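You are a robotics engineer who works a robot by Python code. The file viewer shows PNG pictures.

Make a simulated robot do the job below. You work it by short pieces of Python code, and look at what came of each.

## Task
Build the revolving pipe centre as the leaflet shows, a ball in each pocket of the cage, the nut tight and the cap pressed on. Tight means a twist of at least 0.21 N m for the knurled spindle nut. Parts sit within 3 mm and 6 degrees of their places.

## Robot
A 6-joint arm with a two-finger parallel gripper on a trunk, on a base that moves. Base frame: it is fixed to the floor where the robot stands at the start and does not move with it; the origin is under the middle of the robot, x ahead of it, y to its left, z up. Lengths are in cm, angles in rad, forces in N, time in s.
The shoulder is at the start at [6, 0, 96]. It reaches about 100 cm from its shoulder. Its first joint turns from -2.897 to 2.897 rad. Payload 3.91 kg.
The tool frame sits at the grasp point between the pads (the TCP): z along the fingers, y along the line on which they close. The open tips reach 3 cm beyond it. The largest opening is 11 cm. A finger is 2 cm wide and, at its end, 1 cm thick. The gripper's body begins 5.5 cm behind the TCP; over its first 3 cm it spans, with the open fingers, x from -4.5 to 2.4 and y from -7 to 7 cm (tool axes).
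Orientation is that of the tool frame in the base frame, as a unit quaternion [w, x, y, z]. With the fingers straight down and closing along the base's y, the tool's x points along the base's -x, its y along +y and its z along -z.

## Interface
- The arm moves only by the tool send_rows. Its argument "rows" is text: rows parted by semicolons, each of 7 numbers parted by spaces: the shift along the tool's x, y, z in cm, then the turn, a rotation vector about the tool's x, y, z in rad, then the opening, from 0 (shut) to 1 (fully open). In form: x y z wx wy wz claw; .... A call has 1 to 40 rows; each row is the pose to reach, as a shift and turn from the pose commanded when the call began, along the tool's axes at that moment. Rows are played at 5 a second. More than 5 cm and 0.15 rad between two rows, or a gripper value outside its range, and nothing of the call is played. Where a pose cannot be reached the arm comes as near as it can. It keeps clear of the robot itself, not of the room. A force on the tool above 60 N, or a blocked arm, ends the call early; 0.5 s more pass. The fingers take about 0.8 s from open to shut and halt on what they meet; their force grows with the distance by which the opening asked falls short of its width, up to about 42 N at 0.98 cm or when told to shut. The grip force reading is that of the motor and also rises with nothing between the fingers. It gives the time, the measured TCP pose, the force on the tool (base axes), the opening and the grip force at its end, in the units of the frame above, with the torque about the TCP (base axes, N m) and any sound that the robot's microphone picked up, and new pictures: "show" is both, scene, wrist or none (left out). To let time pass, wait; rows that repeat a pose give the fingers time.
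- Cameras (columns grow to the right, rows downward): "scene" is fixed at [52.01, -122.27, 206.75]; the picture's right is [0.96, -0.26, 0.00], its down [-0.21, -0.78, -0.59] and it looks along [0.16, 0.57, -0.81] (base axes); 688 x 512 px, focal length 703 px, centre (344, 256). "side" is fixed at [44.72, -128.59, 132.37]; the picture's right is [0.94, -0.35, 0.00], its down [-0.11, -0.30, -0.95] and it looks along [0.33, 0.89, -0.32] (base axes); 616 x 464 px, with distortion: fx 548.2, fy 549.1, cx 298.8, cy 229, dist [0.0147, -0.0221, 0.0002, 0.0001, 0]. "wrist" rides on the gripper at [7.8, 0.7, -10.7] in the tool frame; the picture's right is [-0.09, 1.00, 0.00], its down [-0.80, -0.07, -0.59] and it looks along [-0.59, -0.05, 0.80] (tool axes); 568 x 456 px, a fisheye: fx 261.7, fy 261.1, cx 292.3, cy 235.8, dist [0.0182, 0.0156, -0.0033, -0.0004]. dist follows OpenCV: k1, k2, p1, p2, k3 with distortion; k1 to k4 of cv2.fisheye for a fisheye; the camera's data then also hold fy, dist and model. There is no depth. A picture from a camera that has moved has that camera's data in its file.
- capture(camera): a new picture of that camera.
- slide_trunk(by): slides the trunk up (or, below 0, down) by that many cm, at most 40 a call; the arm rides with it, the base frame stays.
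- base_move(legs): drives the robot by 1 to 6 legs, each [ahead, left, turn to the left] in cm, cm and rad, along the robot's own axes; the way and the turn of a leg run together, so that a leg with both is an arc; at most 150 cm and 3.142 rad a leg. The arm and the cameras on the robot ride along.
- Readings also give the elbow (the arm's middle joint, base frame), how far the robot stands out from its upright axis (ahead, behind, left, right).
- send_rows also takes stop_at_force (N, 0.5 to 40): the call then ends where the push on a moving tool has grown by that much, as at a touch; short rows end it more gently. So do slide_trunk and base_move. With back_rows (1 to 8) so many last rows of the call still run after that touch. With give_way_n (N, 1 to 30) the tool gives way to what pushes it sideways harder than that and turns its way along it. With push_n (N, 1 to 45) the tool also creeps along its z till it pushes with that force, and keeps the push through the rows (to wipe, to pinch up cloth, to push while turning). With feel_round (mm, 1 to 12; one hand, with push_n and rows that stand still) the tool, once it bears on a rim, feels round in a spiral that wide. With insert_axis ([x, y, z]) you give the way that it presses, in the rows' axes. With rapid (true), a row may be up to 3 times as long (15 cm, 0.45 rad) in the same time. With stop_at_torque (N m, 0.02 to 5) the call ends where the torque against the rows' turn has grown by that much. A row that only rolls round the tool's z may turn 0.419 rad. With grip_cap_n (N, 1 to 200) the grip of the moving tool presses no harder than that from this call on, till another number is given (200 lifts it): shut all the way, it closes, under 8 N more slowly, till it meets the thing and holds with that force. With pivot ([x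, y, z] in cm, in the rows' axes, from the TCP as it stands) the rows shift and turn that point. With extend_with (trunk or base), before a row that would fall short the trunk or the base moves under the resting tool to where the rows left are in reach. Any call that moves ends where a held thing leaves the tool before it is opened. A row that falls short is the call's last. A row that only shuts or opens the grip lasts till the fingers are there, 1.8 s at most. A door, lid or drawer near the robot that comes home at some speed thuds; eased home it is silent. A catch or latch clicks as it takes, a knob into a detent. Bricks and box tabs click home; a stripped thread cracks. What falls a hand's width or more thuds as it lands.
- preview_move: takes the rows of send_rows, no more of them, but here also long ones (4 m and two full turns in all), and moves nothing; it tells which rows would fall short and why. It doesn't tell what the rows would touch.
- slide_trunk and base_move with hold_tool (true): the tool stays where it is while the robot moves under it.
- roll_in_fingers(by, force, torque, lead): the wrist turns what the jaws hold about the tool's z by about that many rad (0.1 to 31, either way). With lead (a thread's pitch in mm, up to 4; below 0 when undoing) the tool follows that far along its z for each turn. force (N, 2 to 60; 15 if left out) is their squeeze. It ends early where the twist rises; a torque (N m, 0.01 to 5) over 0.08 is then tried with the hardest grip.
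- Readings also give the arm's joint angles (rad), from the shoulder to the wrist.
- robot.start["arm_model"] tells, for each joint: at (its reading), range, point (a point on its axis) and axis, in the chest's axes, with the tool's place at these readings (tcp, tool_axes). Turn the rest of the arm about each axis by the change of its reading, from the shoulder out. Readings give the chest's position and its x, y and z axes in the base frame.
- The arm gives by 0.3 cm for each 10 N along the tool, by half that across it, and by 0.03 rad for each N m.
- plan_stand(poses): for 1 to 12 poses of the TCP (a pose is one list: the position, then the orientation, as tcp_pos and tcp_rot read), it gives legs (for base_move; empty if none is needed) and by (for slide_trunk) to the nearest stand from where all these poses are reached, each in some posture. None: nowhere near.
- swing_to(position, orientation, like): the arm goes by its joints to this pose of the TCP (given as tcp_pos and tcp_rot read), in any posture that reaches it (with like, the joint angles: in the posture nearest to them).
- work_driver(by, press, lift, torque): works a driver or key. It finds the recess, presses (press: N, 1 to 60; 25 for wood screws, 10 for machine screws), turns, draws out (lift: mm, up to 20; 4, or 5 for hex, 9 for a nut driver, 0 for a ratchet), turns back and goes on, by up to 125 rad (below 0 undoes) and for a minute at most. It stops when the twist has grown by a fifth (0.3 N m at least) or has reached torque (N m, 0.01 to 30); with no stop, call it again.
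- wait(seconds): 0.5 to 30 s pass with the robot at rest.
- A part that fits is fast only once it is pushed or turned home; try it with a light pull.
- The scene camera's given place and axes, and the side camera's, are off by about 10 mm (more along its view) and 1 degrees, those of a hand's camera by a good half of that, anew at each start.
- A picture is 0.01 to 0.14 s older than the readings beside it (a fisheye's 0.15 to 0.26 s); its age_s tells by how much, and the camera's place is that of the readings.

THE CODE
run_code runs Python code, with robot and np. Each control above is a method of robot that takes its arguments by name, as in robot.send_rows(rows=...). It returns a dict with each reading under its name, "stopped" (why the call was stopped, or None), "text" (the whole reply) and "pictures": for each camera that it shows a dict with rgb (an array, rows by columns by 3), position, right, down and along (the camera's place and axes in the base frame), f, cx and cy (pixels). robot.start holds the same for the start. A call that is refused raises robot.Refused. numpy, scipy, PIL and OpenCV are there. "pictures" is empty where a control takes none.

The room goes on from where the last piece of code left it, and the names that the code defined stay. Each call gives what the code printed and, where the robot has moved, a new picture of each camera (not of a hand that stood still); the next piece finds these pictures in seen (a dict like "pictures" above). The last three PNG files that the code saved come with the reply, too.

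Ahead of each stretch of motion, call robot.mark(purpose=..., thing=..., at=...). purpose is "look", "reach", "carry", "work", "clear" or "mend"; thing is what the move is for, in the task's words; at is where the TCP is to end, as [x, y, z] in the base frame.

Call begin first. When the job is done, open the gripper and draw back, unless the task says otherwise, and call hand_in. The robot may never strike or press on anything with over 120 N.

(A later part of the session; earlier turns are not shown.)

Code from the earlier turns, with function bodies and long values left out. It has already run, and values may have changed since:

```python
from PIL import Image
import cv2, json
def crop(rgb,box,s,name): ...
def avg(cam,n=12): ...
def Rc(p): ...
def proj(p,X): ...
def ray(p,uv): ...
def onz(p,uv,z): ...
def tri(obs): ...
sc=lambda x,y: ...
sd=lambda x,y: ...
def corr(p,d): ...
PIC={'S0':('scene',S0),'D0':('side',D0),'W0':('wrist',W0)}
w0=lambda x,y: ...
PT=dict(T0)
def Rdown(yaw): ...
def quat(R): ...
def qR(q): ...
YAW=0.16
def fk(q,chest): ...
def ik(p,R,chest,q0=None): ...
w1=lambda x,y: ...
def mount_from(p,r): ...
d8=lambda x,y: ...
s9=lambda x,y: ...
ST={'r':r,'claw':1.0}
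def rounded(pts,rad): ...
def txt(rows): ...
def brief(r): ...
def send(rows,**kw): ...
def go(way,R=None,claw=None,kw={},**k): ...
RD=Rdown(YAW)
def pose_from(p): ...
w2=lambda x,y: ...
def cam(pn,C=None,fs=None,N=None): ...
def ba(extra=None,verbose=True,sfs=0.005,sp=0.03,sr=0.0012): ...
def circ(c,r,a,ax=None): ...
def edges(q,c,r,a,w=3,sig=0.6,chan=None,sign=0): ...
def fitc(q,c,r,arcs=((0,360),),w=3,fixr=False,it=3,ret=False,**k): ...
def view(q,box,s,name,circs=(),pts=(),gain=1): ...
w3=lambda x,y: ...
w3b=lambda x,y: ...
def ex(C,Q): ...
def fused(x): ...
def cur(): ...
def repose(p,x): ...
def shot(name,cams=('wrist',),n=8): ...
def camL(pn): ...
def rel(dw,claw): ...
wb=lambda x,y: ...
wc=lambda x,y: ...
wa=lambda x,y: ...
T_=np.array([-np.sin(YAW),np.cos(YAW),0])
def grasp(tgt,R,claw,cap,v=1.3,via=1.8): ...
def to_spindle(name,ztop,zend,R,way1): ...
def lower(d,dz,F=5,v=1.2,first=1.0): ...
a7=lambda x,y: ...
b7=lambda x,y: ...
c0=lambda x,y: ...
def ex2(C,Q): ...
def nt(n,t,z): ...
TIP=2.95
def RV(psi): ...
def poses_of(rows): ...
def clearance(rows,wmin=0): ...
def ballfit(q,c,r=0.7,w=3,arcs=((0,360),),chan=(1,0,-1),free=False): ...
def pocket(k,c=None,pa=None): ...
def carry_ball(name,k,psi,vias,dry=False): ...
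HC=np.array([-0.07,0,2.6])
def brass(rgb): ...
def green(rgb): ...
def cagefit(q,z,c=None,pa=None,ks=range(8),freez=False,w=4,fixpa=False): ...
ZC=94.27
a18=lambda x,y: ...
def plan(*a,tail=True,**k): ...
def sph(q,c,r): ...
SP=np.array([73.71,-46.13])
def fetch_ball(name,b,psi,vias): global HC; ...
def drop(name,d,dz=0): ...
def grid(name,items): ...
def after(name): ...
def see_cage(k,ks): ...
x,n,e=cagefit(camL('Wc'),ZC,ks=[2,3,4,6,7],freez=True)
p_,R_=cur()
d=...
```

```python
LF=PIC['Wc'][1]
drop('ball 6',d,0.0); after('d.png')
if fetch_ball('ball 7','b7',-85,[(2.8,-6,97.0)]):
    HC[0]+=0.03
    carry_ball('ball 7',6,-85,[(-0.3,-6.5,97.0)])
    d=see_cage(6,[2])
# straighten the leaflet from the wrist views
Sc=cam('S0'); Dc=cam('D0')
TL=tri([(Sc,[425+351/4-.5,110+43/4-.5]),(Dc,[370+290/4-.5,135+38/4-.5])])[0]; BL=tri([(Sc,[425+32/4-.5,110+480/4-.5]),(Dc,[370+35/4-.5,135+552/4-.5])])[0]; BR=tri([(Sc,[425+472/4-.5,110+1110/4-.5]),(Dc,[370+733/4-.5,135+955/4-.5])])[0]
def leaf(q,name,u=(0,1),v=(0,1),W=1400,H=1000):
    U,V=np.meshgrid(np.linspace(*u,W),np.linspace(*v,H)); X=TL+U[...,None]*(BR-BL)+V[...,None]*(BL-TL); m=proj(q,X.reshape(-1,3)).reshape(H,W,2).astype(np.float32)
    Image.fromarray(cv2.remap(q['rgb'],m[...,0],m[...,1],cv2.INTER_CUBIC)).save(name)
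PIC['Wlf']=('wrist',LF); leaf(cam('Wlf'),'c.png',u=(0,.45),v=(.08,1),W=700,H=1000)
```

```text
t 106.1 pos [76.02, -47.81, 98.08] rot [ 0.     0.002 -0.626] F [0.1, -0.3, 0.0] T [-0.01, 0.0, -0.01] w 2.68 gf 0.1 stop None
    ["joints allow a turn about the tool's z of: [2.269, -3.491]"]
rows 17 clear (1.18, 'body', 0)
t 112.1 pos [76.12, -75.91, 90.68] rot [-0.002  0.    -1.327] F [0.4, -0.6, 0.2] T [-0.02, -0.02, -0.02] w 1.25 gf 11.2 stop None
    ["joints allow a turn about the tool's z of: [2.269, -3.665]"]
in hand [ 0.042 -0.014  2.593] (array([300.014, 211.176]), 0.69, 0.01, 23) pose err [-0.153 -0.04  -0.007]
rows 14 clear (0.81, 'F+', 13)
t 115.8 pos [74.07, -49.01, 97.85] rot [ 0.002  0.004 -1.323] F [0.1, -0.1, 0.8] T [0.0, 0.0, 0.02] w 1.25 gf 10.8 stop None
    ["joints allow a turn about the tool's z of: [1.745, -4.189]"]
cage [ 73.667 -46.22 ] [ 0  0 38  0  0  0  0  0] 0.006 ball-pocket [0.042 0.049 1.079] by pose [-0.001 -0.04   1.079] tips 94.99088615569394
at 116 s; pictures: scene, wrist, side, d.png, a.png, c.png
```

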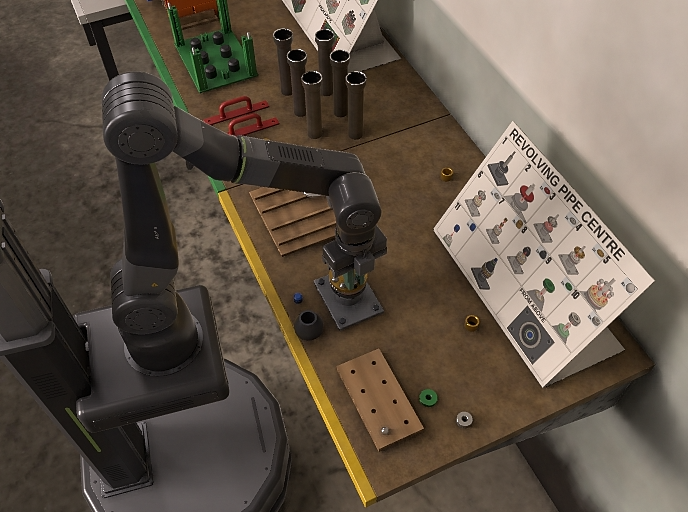

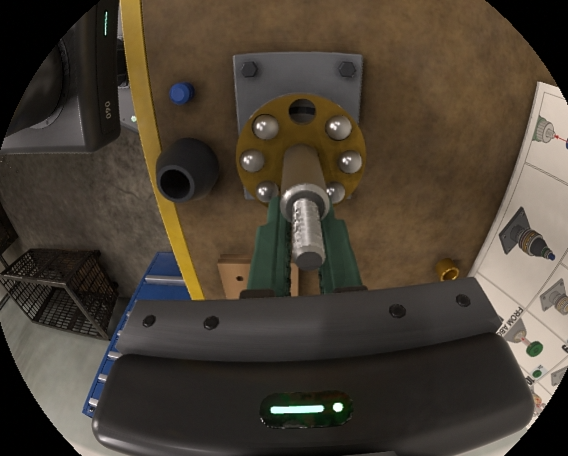

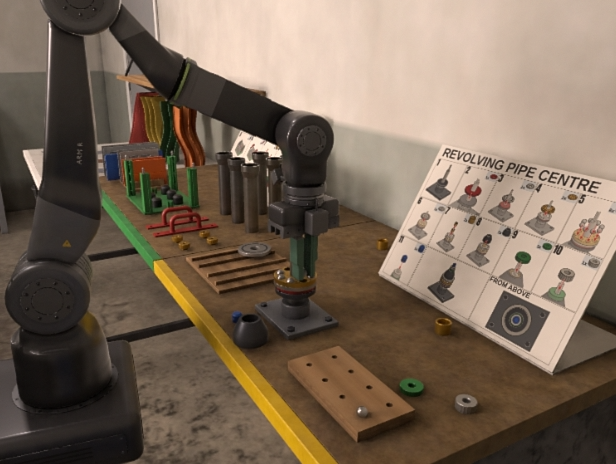

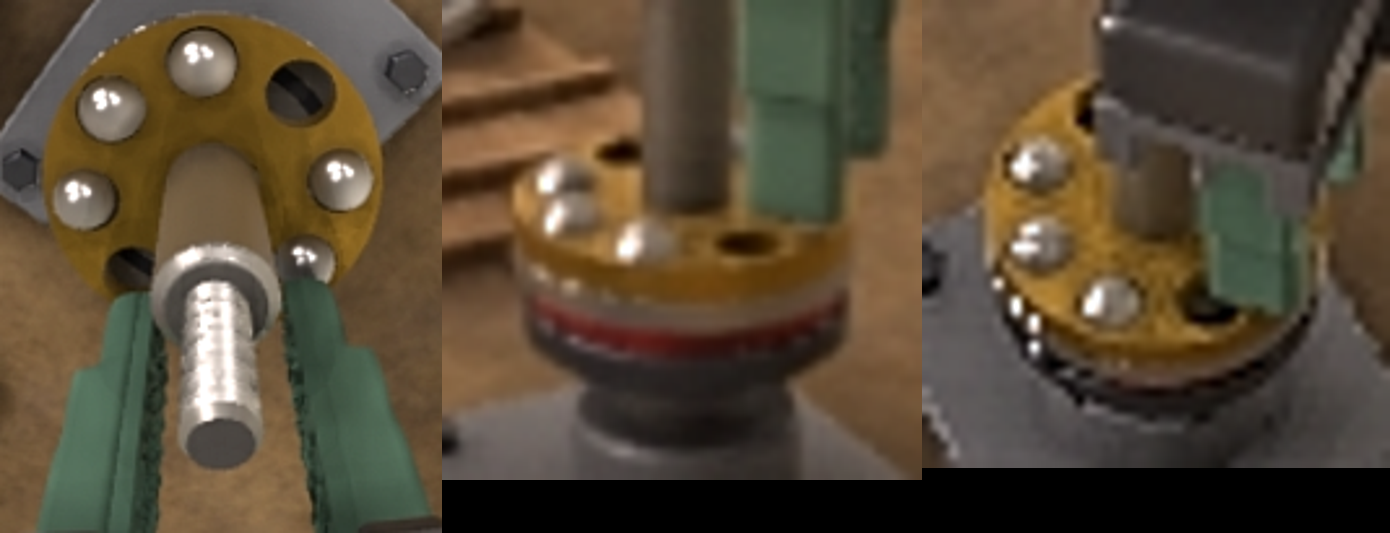

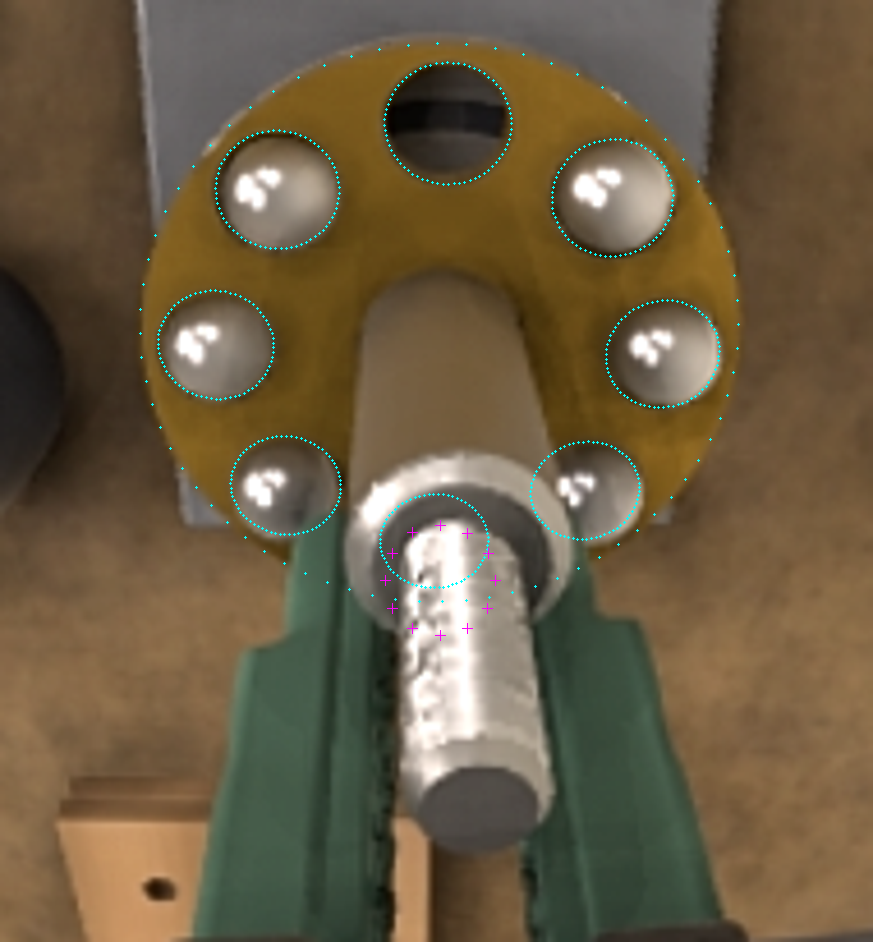

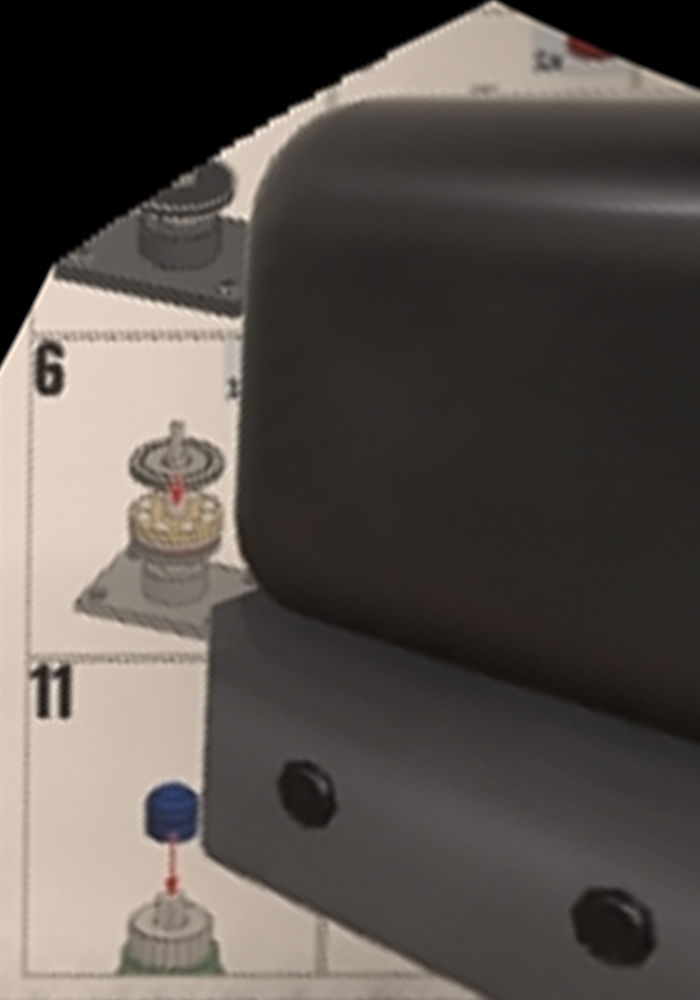

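```python
drop('ball 7',d,0.0); after('d.png')
if fetch_ball('ball 8','b6',-85,[(-0.5,-6.5,97.0)]):
    HC[0]+=0.03
    r_=carry_ball('ball 8',2,-85,[(-5.4,-5,97.2),(-5.2,3.8,96.8)])
    if r_ is not None:
        shot('c'); q=camL('Wc'); p_,R_=cur(); print('by pose',p_+R_@HC-pocket(2),'tips',p_[2]-TIP)
        view(q,(205,85,395,290),4.6,'a.png',[(pocket(j),.725) for j in range(8)]+[(np.r_[SP,ZC],3.74)],pts=sph(q,p_+R_@HC,.7)+[PT['bolt%d'%i] for i in range(4)],gain=1.4)
```

```text
t 116.4 pos [74.03, -48.94, 97.87] rot [ 0.002  0.004 -1.323] F [0.2, -0.3, -0.5] T [0.01, 0.03, 0.04] w 2.68 gf 0.1 stop None
    ['mean force: [-0.28, 0.42, -0.13]', "joints allow a turn about the tool's z of: [1.745, -4.189]"]
rows 15 clear (0.96, 'body', 0)
t 121.7 pos [71.83, -76.44, 90.9] rot [ 0.002  0.004 -1.323] F [0.7, 0.2, -0.1] T [-0.01, -0.04, 0.0] w 1.24 gf 11.5 stop None
    ["joints allow a turn about the tool's z of: [2.269, -3.665]"]
in hand [-0.088 -0.016  2.795] (array([300.06 , 211.278]), 0.69, 0.016, 25) pose err [-0.029  0.028  0.195]
rows 17 clear (0.73, 'F-', 16)
t 126.1 pos [73.53, -43.26, 97.84] rot [-0.002 -0.004 -1.323] F [0.3, 0.7, 0.7] T [-0.03, -0.03, 0.03] w 1.24 gf 10.7 stop None
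    ["joints allow a turn about the tool's z of: [1.571, -4.363]"]
by pose [ 0.21  -0.034  0.82 ] tips 94.93453738981877
at 126 s; pictures: scene, wrist, side, d.png, c.png, a.png
```

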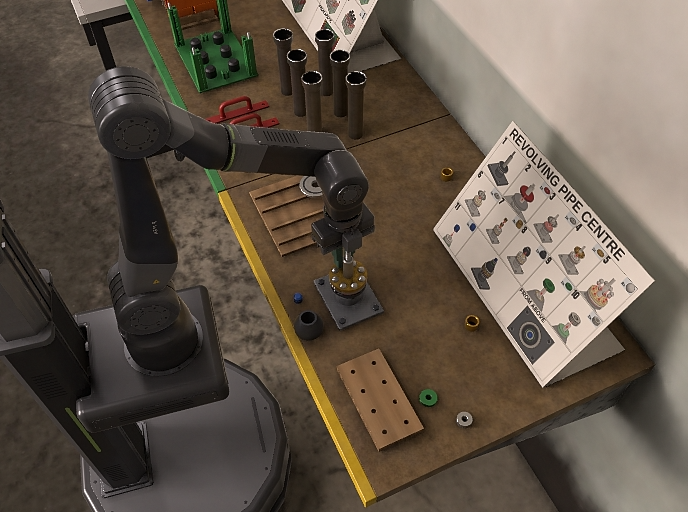

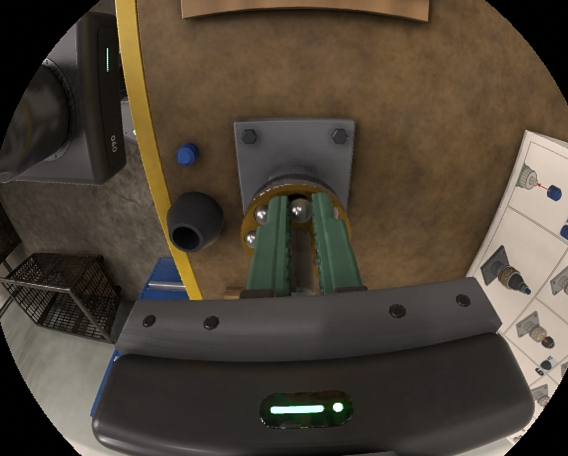

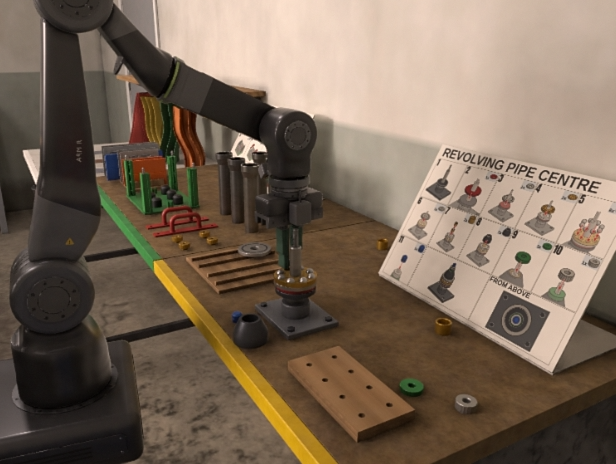

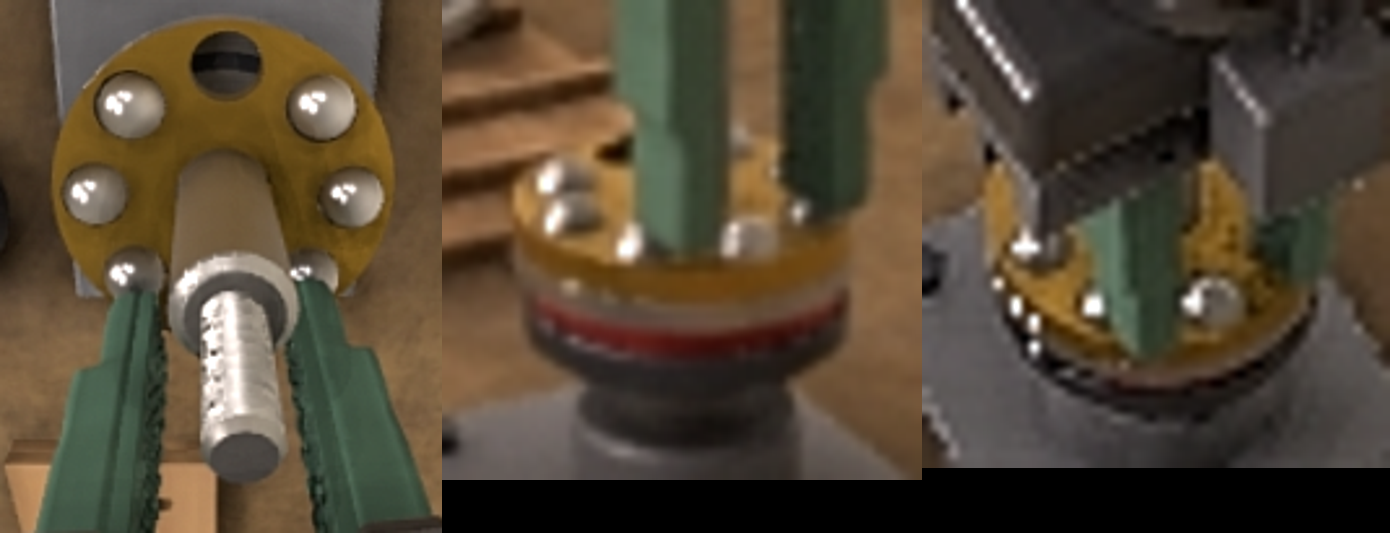

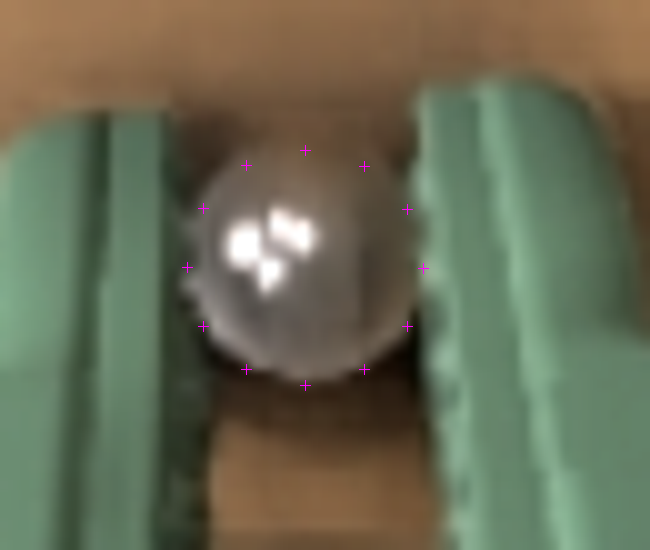

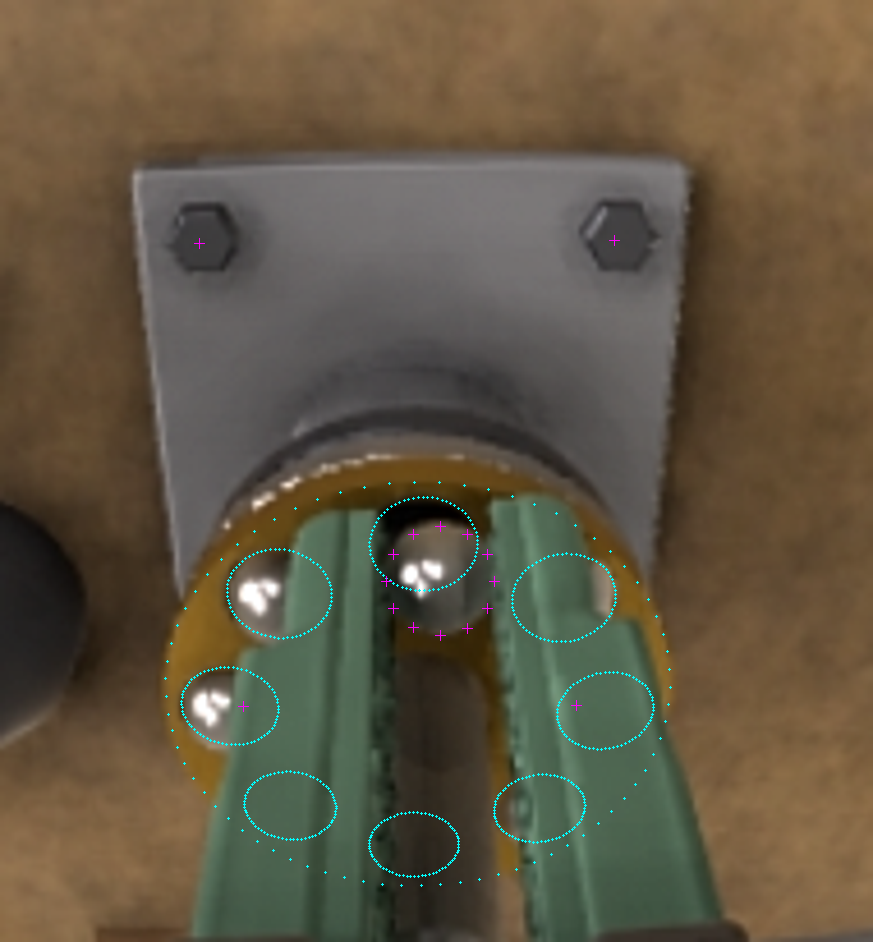

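```python
drop('ball 8',np.array([0.17,-0.06,0]),0.04); after('d.png')
r1=np.array([74.53,-15.62,88.22]); robot.mark(purpose='reach',thing='upper race',at=list(r1+[0,0,TIP-.62]))
p_,R_=cur()
rows=plan([p_+[0,0,1.5],nt(.5,8,97+TIP),r1+[0,0,TIP+6]-3*T_,r1+[0,0,TIP+2.6]],RD,claw=0.80,rad=[1.5,3,4],rot_span=(.12,.95),claw_span=(.25,.85),v=3.6,acc=.9)
print(len(rows),clearance(rows))
if clearance(rows)[0]>.45:
    send(rows)
    W20,D20,S20=shot('20',('wrist','side','scene')); q=camL('W20')
    o=fitc(q,r1,2.97,w=4,chan=[1,1,1],sign=1); print(o); o2=fitc(q,o[0],2.62,w=2,chan=[1,1,1],sign=-1); print(o2)
    view(q,(190,110,410,290),4.5,'a.png',[o[:2],(o[0],3.75)])
    grid('b.png',[(D20,(265,240,325,310),11),(S20,(322,245,374,304),13)])
```

```text
t 127.0 pos [73.22, -43.23, 97.88] rot [-0.004 -0.004 -1.323] F [0.2, 0.2, 0.7] T [-0.01, 0.02, 0.02] w 2.68 gf 0.0 stop None
    ["joints allow a turn about the tool's z of: [1.571, -4.363]"]
21 (1.0, 'body', 0)
t 132.0 pos [74.59, -15.49, 93.68] rot [-0.002 -0.002  0.152] F [-0.8, -0.1, -0.7] T [-0.03, -0.01, -0.01] w 8.79 gf 0.1 stop None
    ["joints allow a turn about the tool's z of: [2.443, -3.491]"]
(array([ 74.605, -15.753,  88.22 ]), 3.018, 0.007)
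(array([ 74.609, -15.754,  88.22 ]), 2.63, 0.007)
at 132 s; pictures: scene, wrist, side, d.png, a.png, b.png
```

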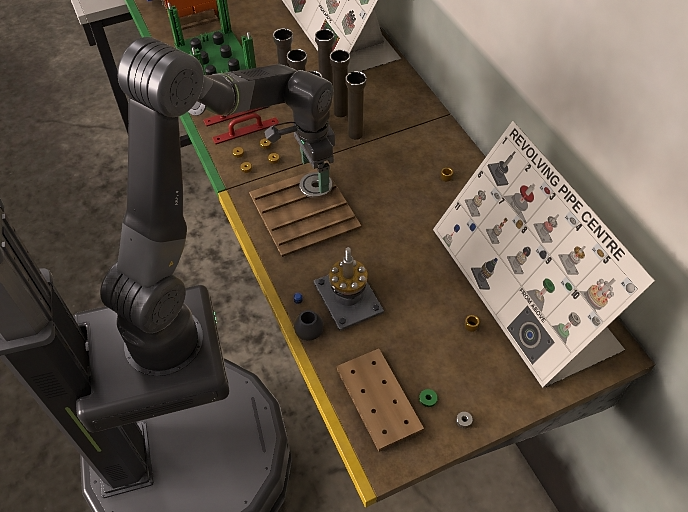

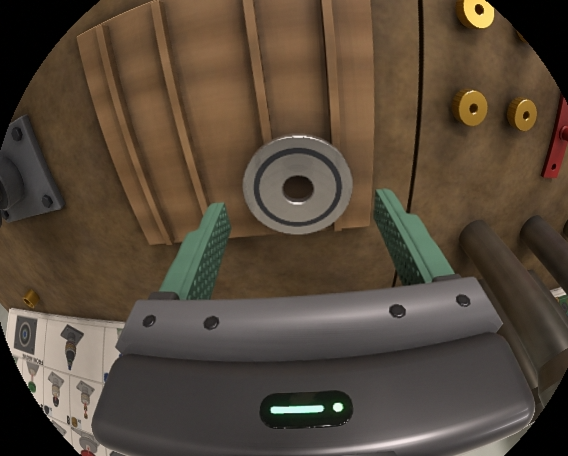

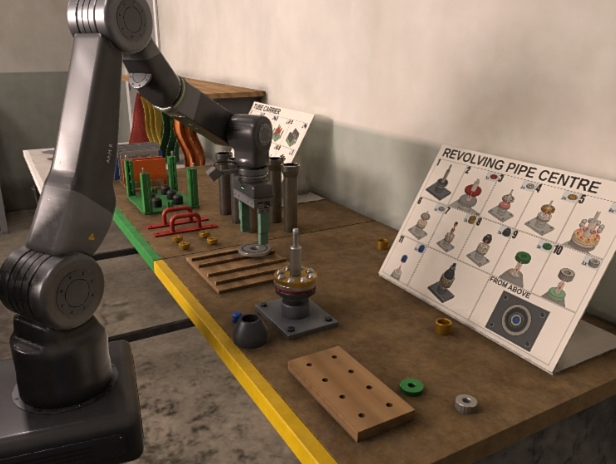

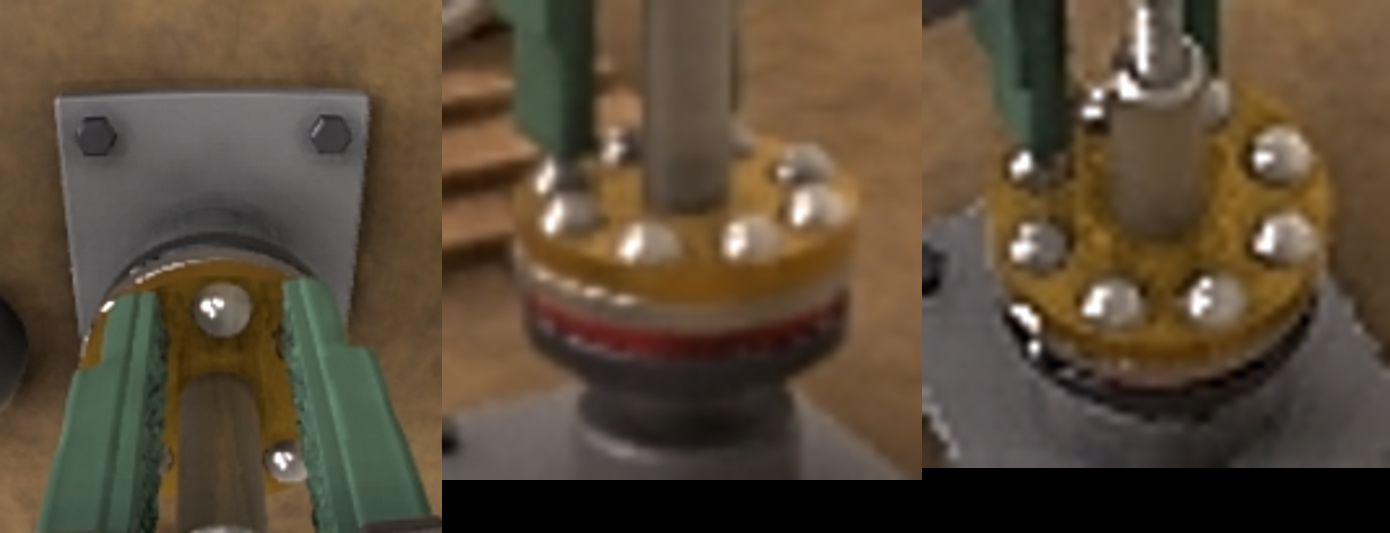

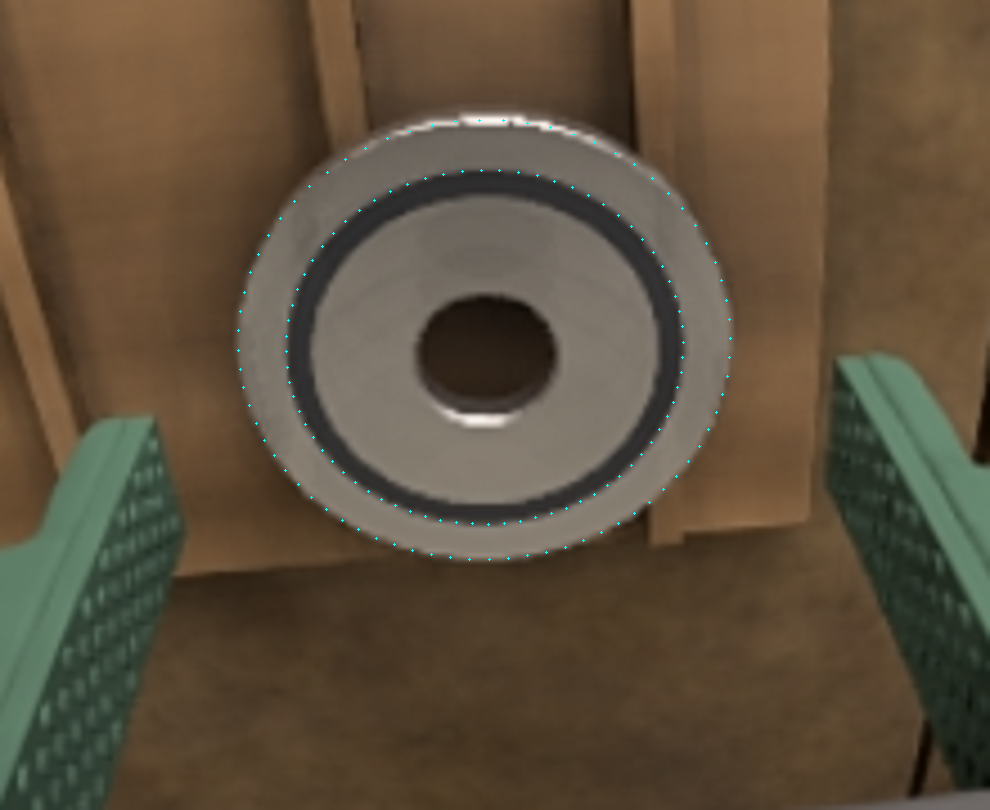

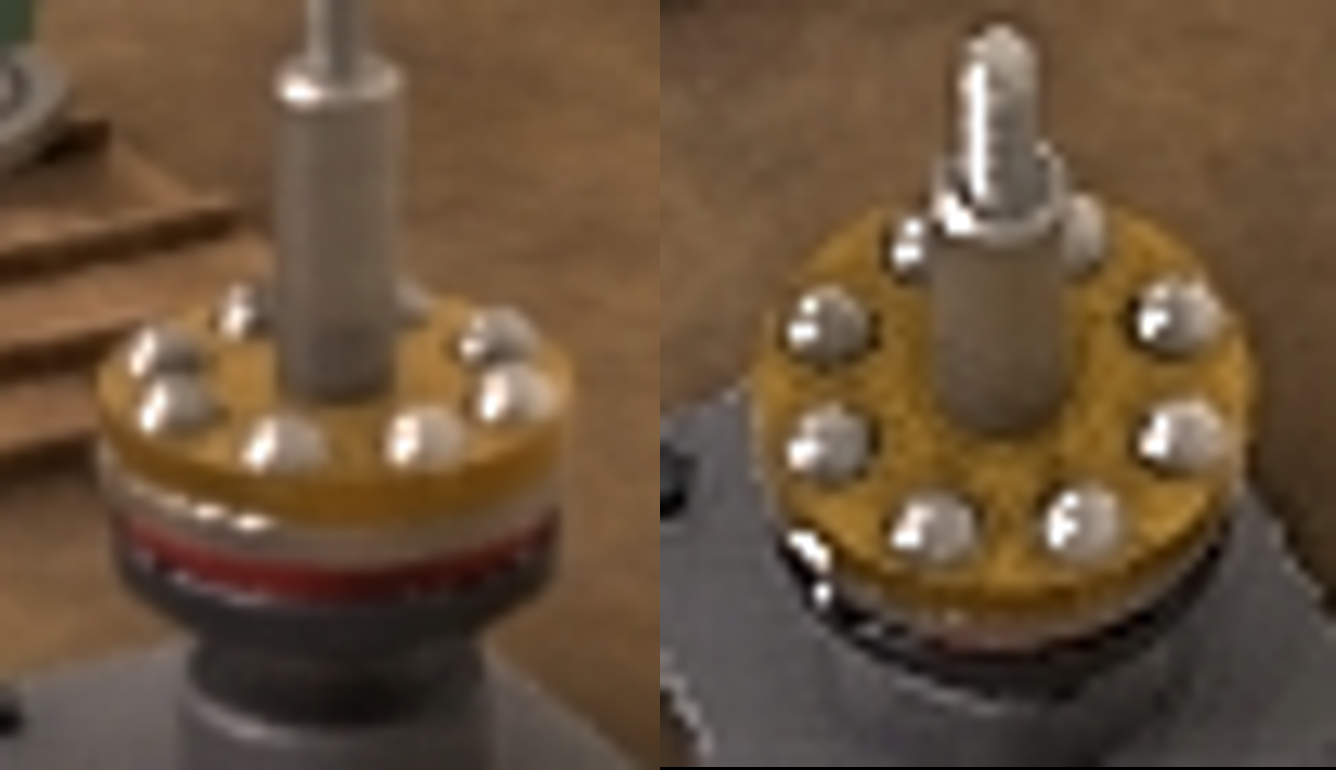

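```python
def ring(q,c):
    "race centre from its dark ring (mean radius 2.80): solves for height too"
    c=np.array(c,float)
    for i in range(3):
        a=fitc(q,c,3.0,w=3,chan=[1,1,1],sign=1); b=fitc(q,a[0],2.61,w=2,chan=[1,1,1],sign=-1); k=RING/((a[1]+b[1])/2)
        c=q['position']+((a[0]+b[0])/2-q['position'])*k
    return c
q9=cam('W9'); a=fitc(q9,[76.236,-24.126,88.231],3.0,w=3,chan=[1,1,1],sign=1); b=fitc(q9,a[0],2.61,w=2,chan=[1,1,1],sign=-1); print('ring in W9',a,b)
RING=2.80
c=ring(q,o[0]); print(c)
grasp(np.r_[c[:2],88.28+TIP-.62],RD,0.79,35)
W21=shot('21'); q=camL('W21'); p_,R_=cur(); c=ring(q,c); HC=R_.T@(c-p_); print(c,HC)
view(q,(190,120,410,300),5,'a.png',[(c,3.75),(c,2.8)])
if 7.2<ST['r']['grip_width']<7.7:
    off=-RD@HC; robot.mark(purpose='carry',thing='upper race',at=list(np.r_[SP,95.55]+off))
    d=np.r_[c[:2]-SP,0]; d/=np.linalg.norm(d)
    rows=plan([p_+[0,0,9],np.r_[SP,106.2]+off+10*d,np.r_[SP,105.8]+off,np.r_[SP,103.9]+off],RD,rad=[6,6,1.8],acc=.9)
    print(clearance(rows,7.4)); send(rows)
    W22,D22=shot('22',('wrist','side')); q=camL('W22'); p_,R_=cur()
    c=ring(q,p_+R_@HC); print('race',c)
    view(q,(230,140,375,280),7,'b.png',[(np.r_[SP,102.57],.41),(c,1.03),(np.r_[SP,ZC],3.74)],gain=1.5)
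    view(cam('D22'),(255,195,335,275),12,'c.png',[(c,3.75)])
```

```text
ring in W9 (array([ 76.242, -24.125,  88.231]), 3.017, 0.006) (array([ 76.244, -24.125,  88.231]), 2.626, 0.006)
[ 74.539 -15.76   88.356]
t 134.4 pos [74.62, -15.67, 90.65] rot [-0.002  0.002  0.16 ] F [-1.2, -0.4, 0.8] T [-0.02, -0.03, -0.03] w 7.45 gf 33.2 stop None
    ['mean force: [-0.7, -0.58, -0.16]', "joints allow a turn about the tool's z of: [2.443, -3.491]"]
[ 74.672 -15.777  88.349] [-0.075  0.008  2.294]
(2.68, 'f-', 11)
t 138.5 pos [73.7, -46.13, 106.05] rot [0.    0.002 0.16 ] F [0.3, -0.2, -1.7] T [-0.01, 0.0, -0.01] w 7.45 gf 33.5 stop None
    ["joints allow a turn about the tool's z of: [3.142, -2.793]"]
race [ 73.802 -46.049 103.741]
at 139 s; pictures: scene, wrist, side, a.png, b.png, c.png
```

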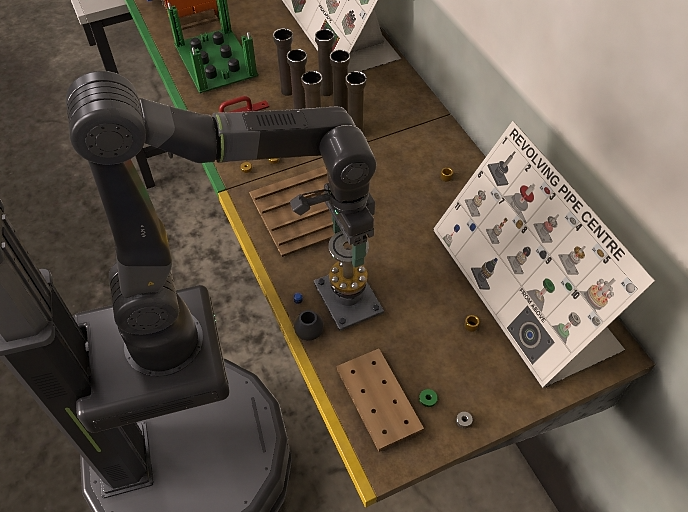

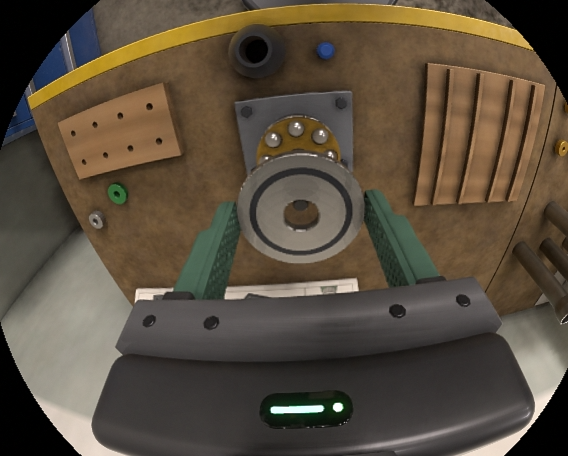

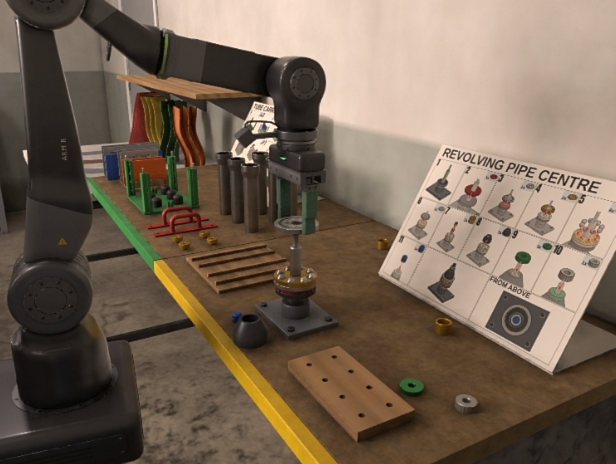

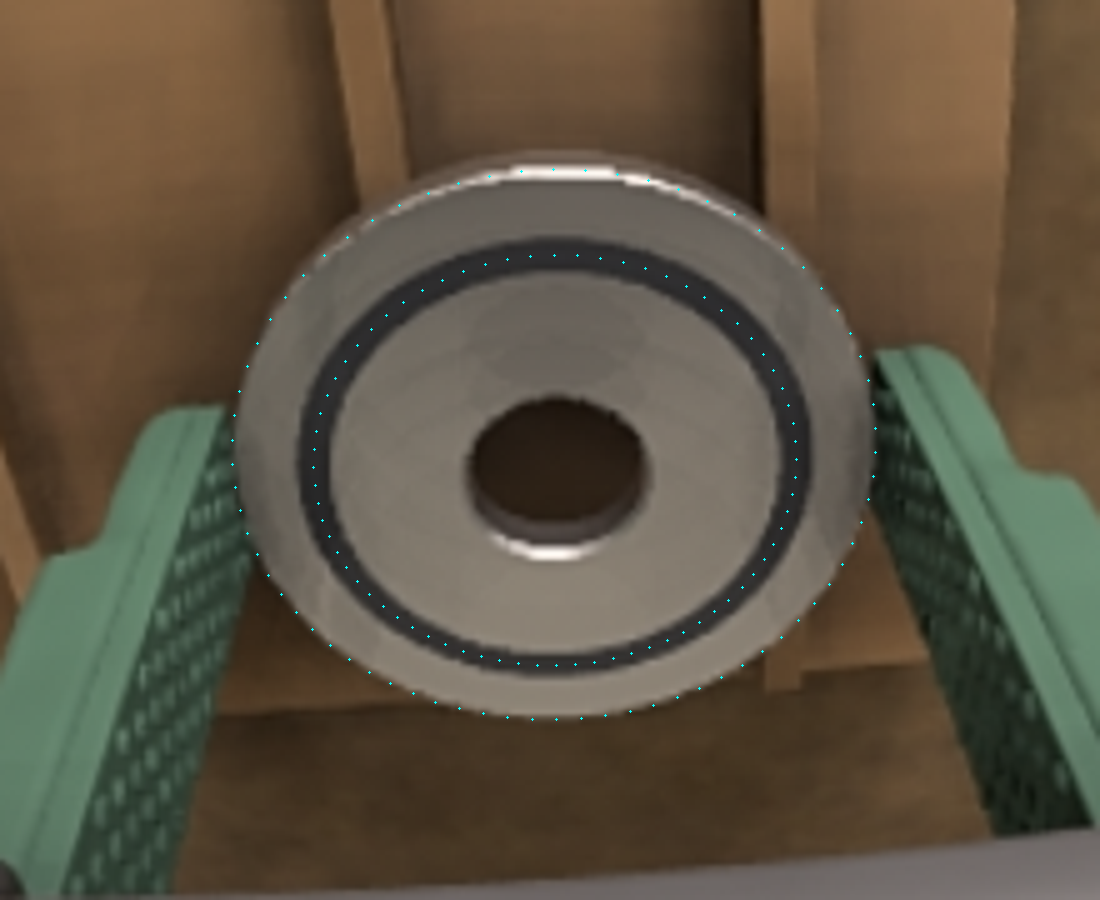

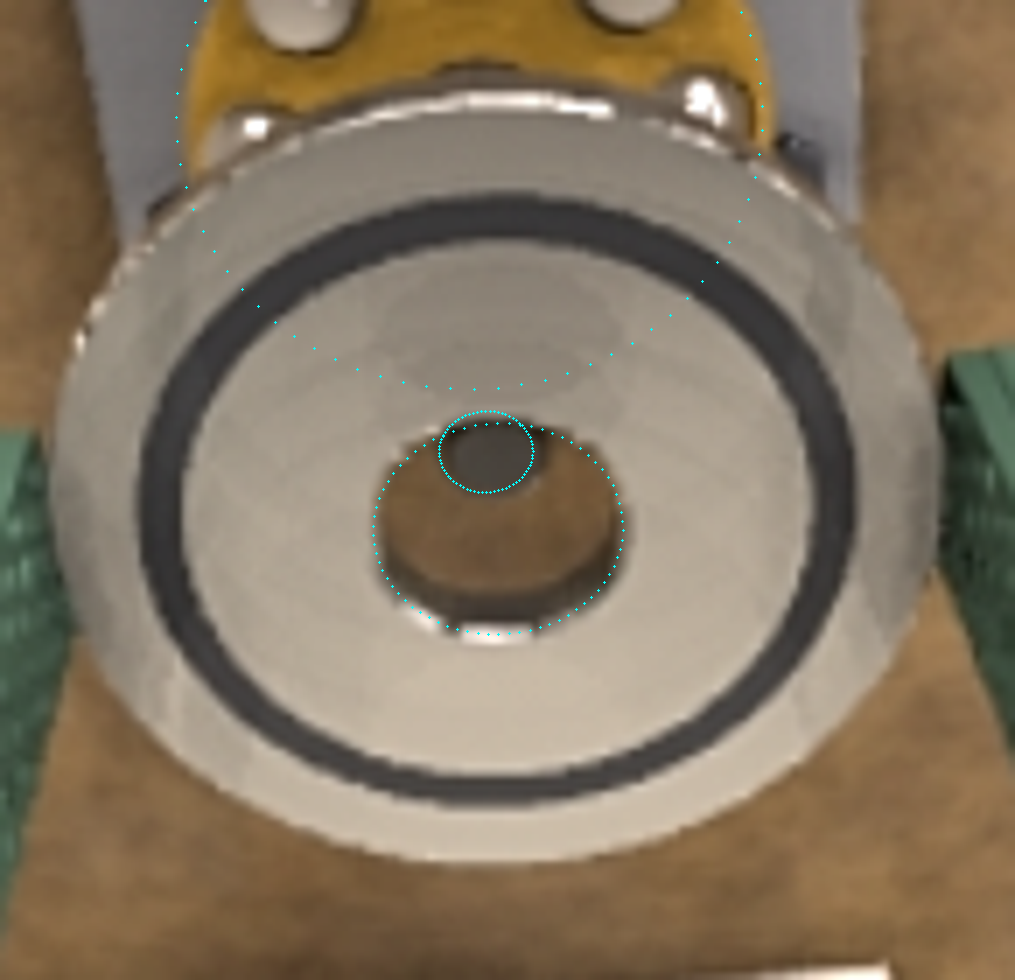

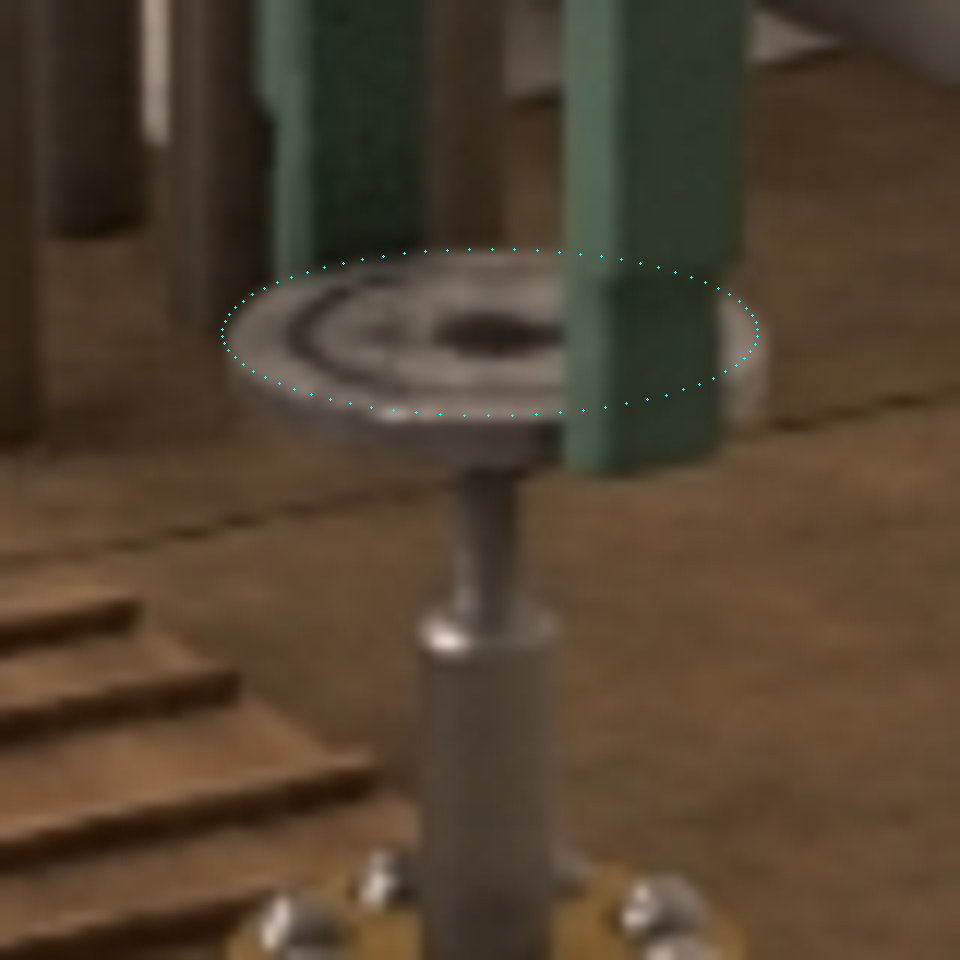

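```python
lower(np.array([-0.11,0.0]),95.3-c[2],F=4)
W23,D23=shot('23',('wrist','side'))
q=camL('W23'); p_,R_=cur(); print(p_+R_@HC, fitc(q,PT['tip'],0.41,w=4))
view(q,(200,120,400,300),5.5,'a.png',[(p_+R_@HC,3.75)],gain=1.4)
view(cam('D23'),(245,215,345,325),10,'b.png',[(p_+R_@HC,3.75)],gain=1.3)
```

```text
t 140.9 pos [73.56, -46.19, 102.37] rot [0.    0.004 0.16 ] F [-0.6, 0.3, -1.1] T [0.03, 0.0, 0.0] w 7.45 gf 34.1 stop stopped in row 6: the force on the tool changed by as much as was asked; the commanded pose now lies on the row's line, as far along as the tool got
    ["joints allow a turn about the tool's z of: [3.142, -2.793]", "stopped in row 6: the force on the tool changed by as much as was asked; the commanded pose now lies on the row's line, as far along as the tool got"]
[ 73.647 -46.128 100.041] (array([ 73.775, -46.161, 102.574]), 0.41, 0.017)
at 141 s; pictures: scene, wrist, side, a.png, b.png
```

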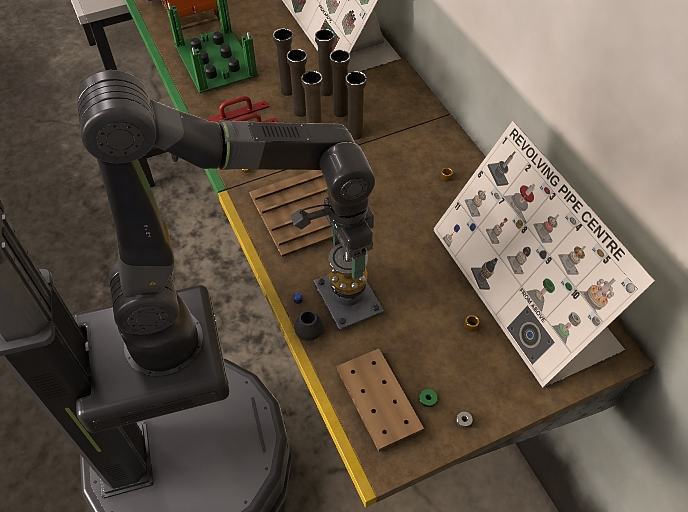

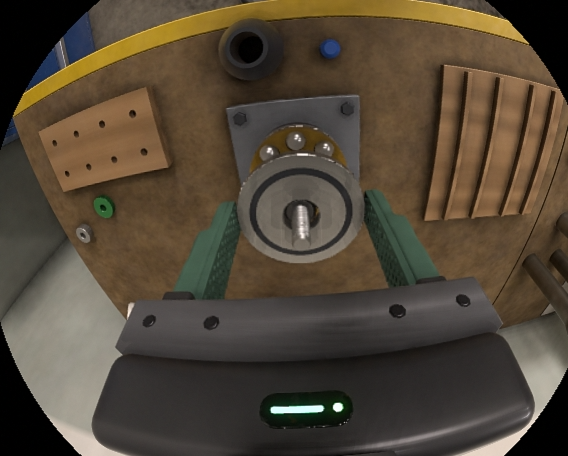

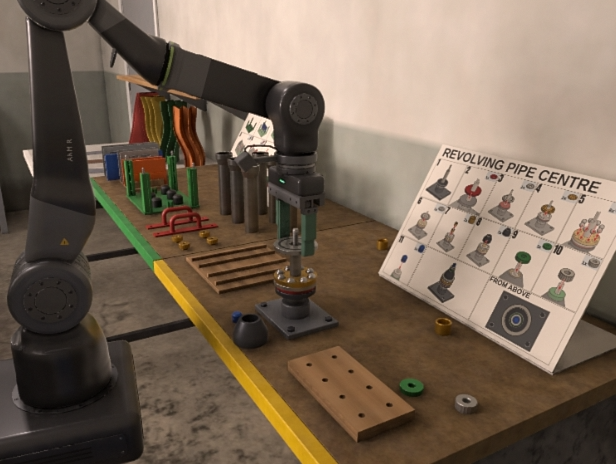

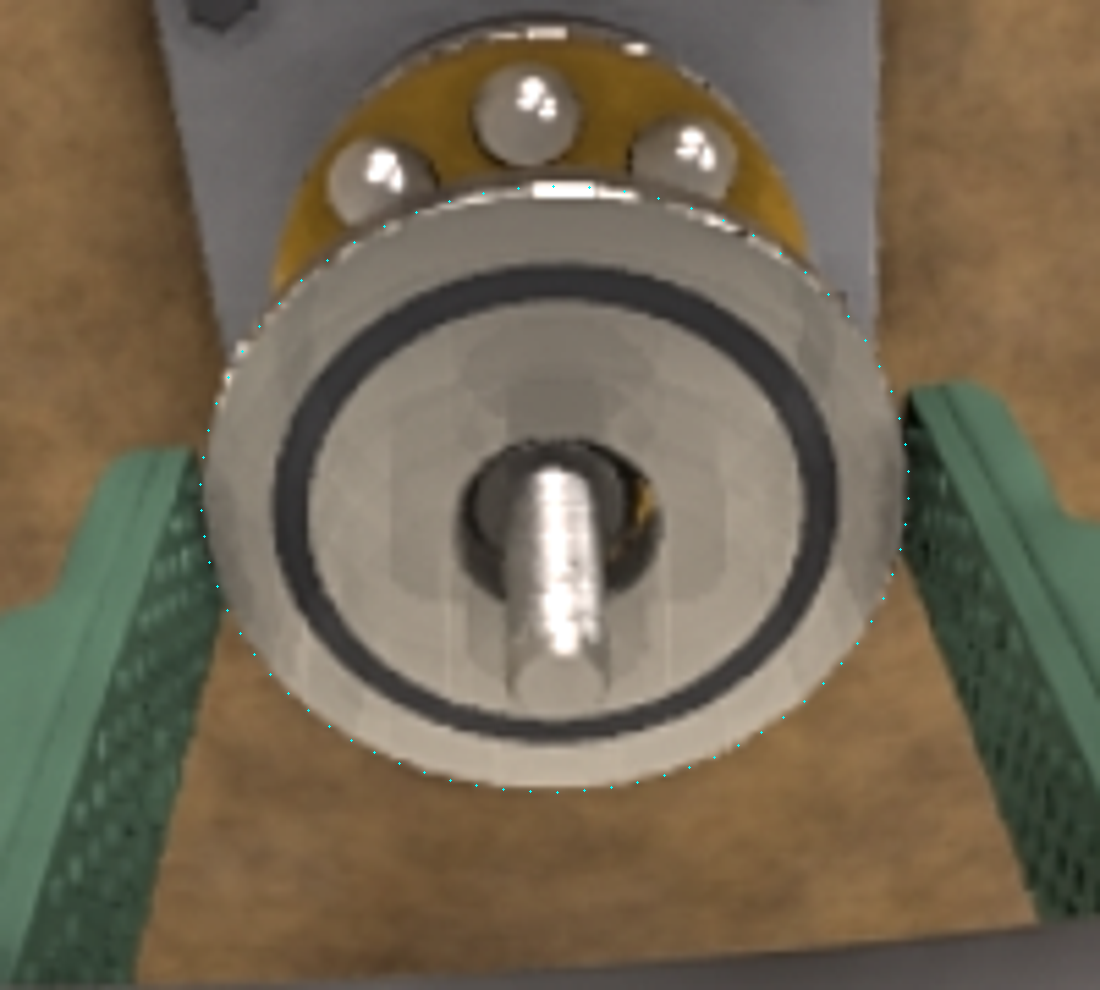

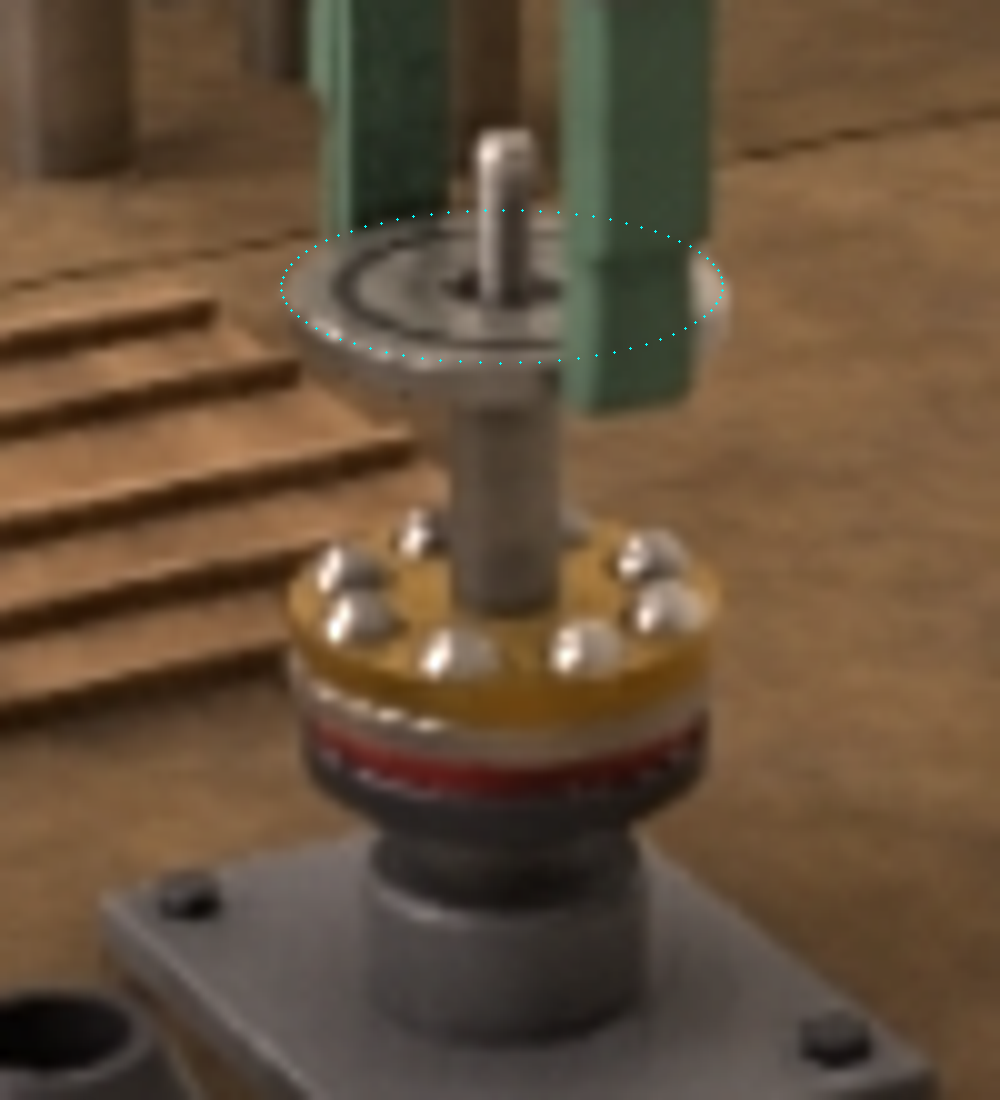

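```python
c=ring(q,p_+R_@HC); print('race',c)
for z in (99.38,):
    print(fitc(q,np.r_[c[:2],z],0.8,w=2,arcs=((60,140),(230,310)),chan=[1,1,1],sign=-1))
view(q,(278,190,326,255),16,'a.png',[(c,1.03),(np.r_[c[:2],99.36],0.8),(np.r_[c[:2],102.55],0.41)],gain=2)
view(cam('D23'),(268,222,324,268),20,'b.png',[(c,3.75)],gain=1.5)
```

```text
race [ 73.671 -46.123 100.007]
(array([ 73.776, -46.16 ,  99.38 ]), 0.81, 0.007)
at 141 s; pictures: a.png, b.png
```

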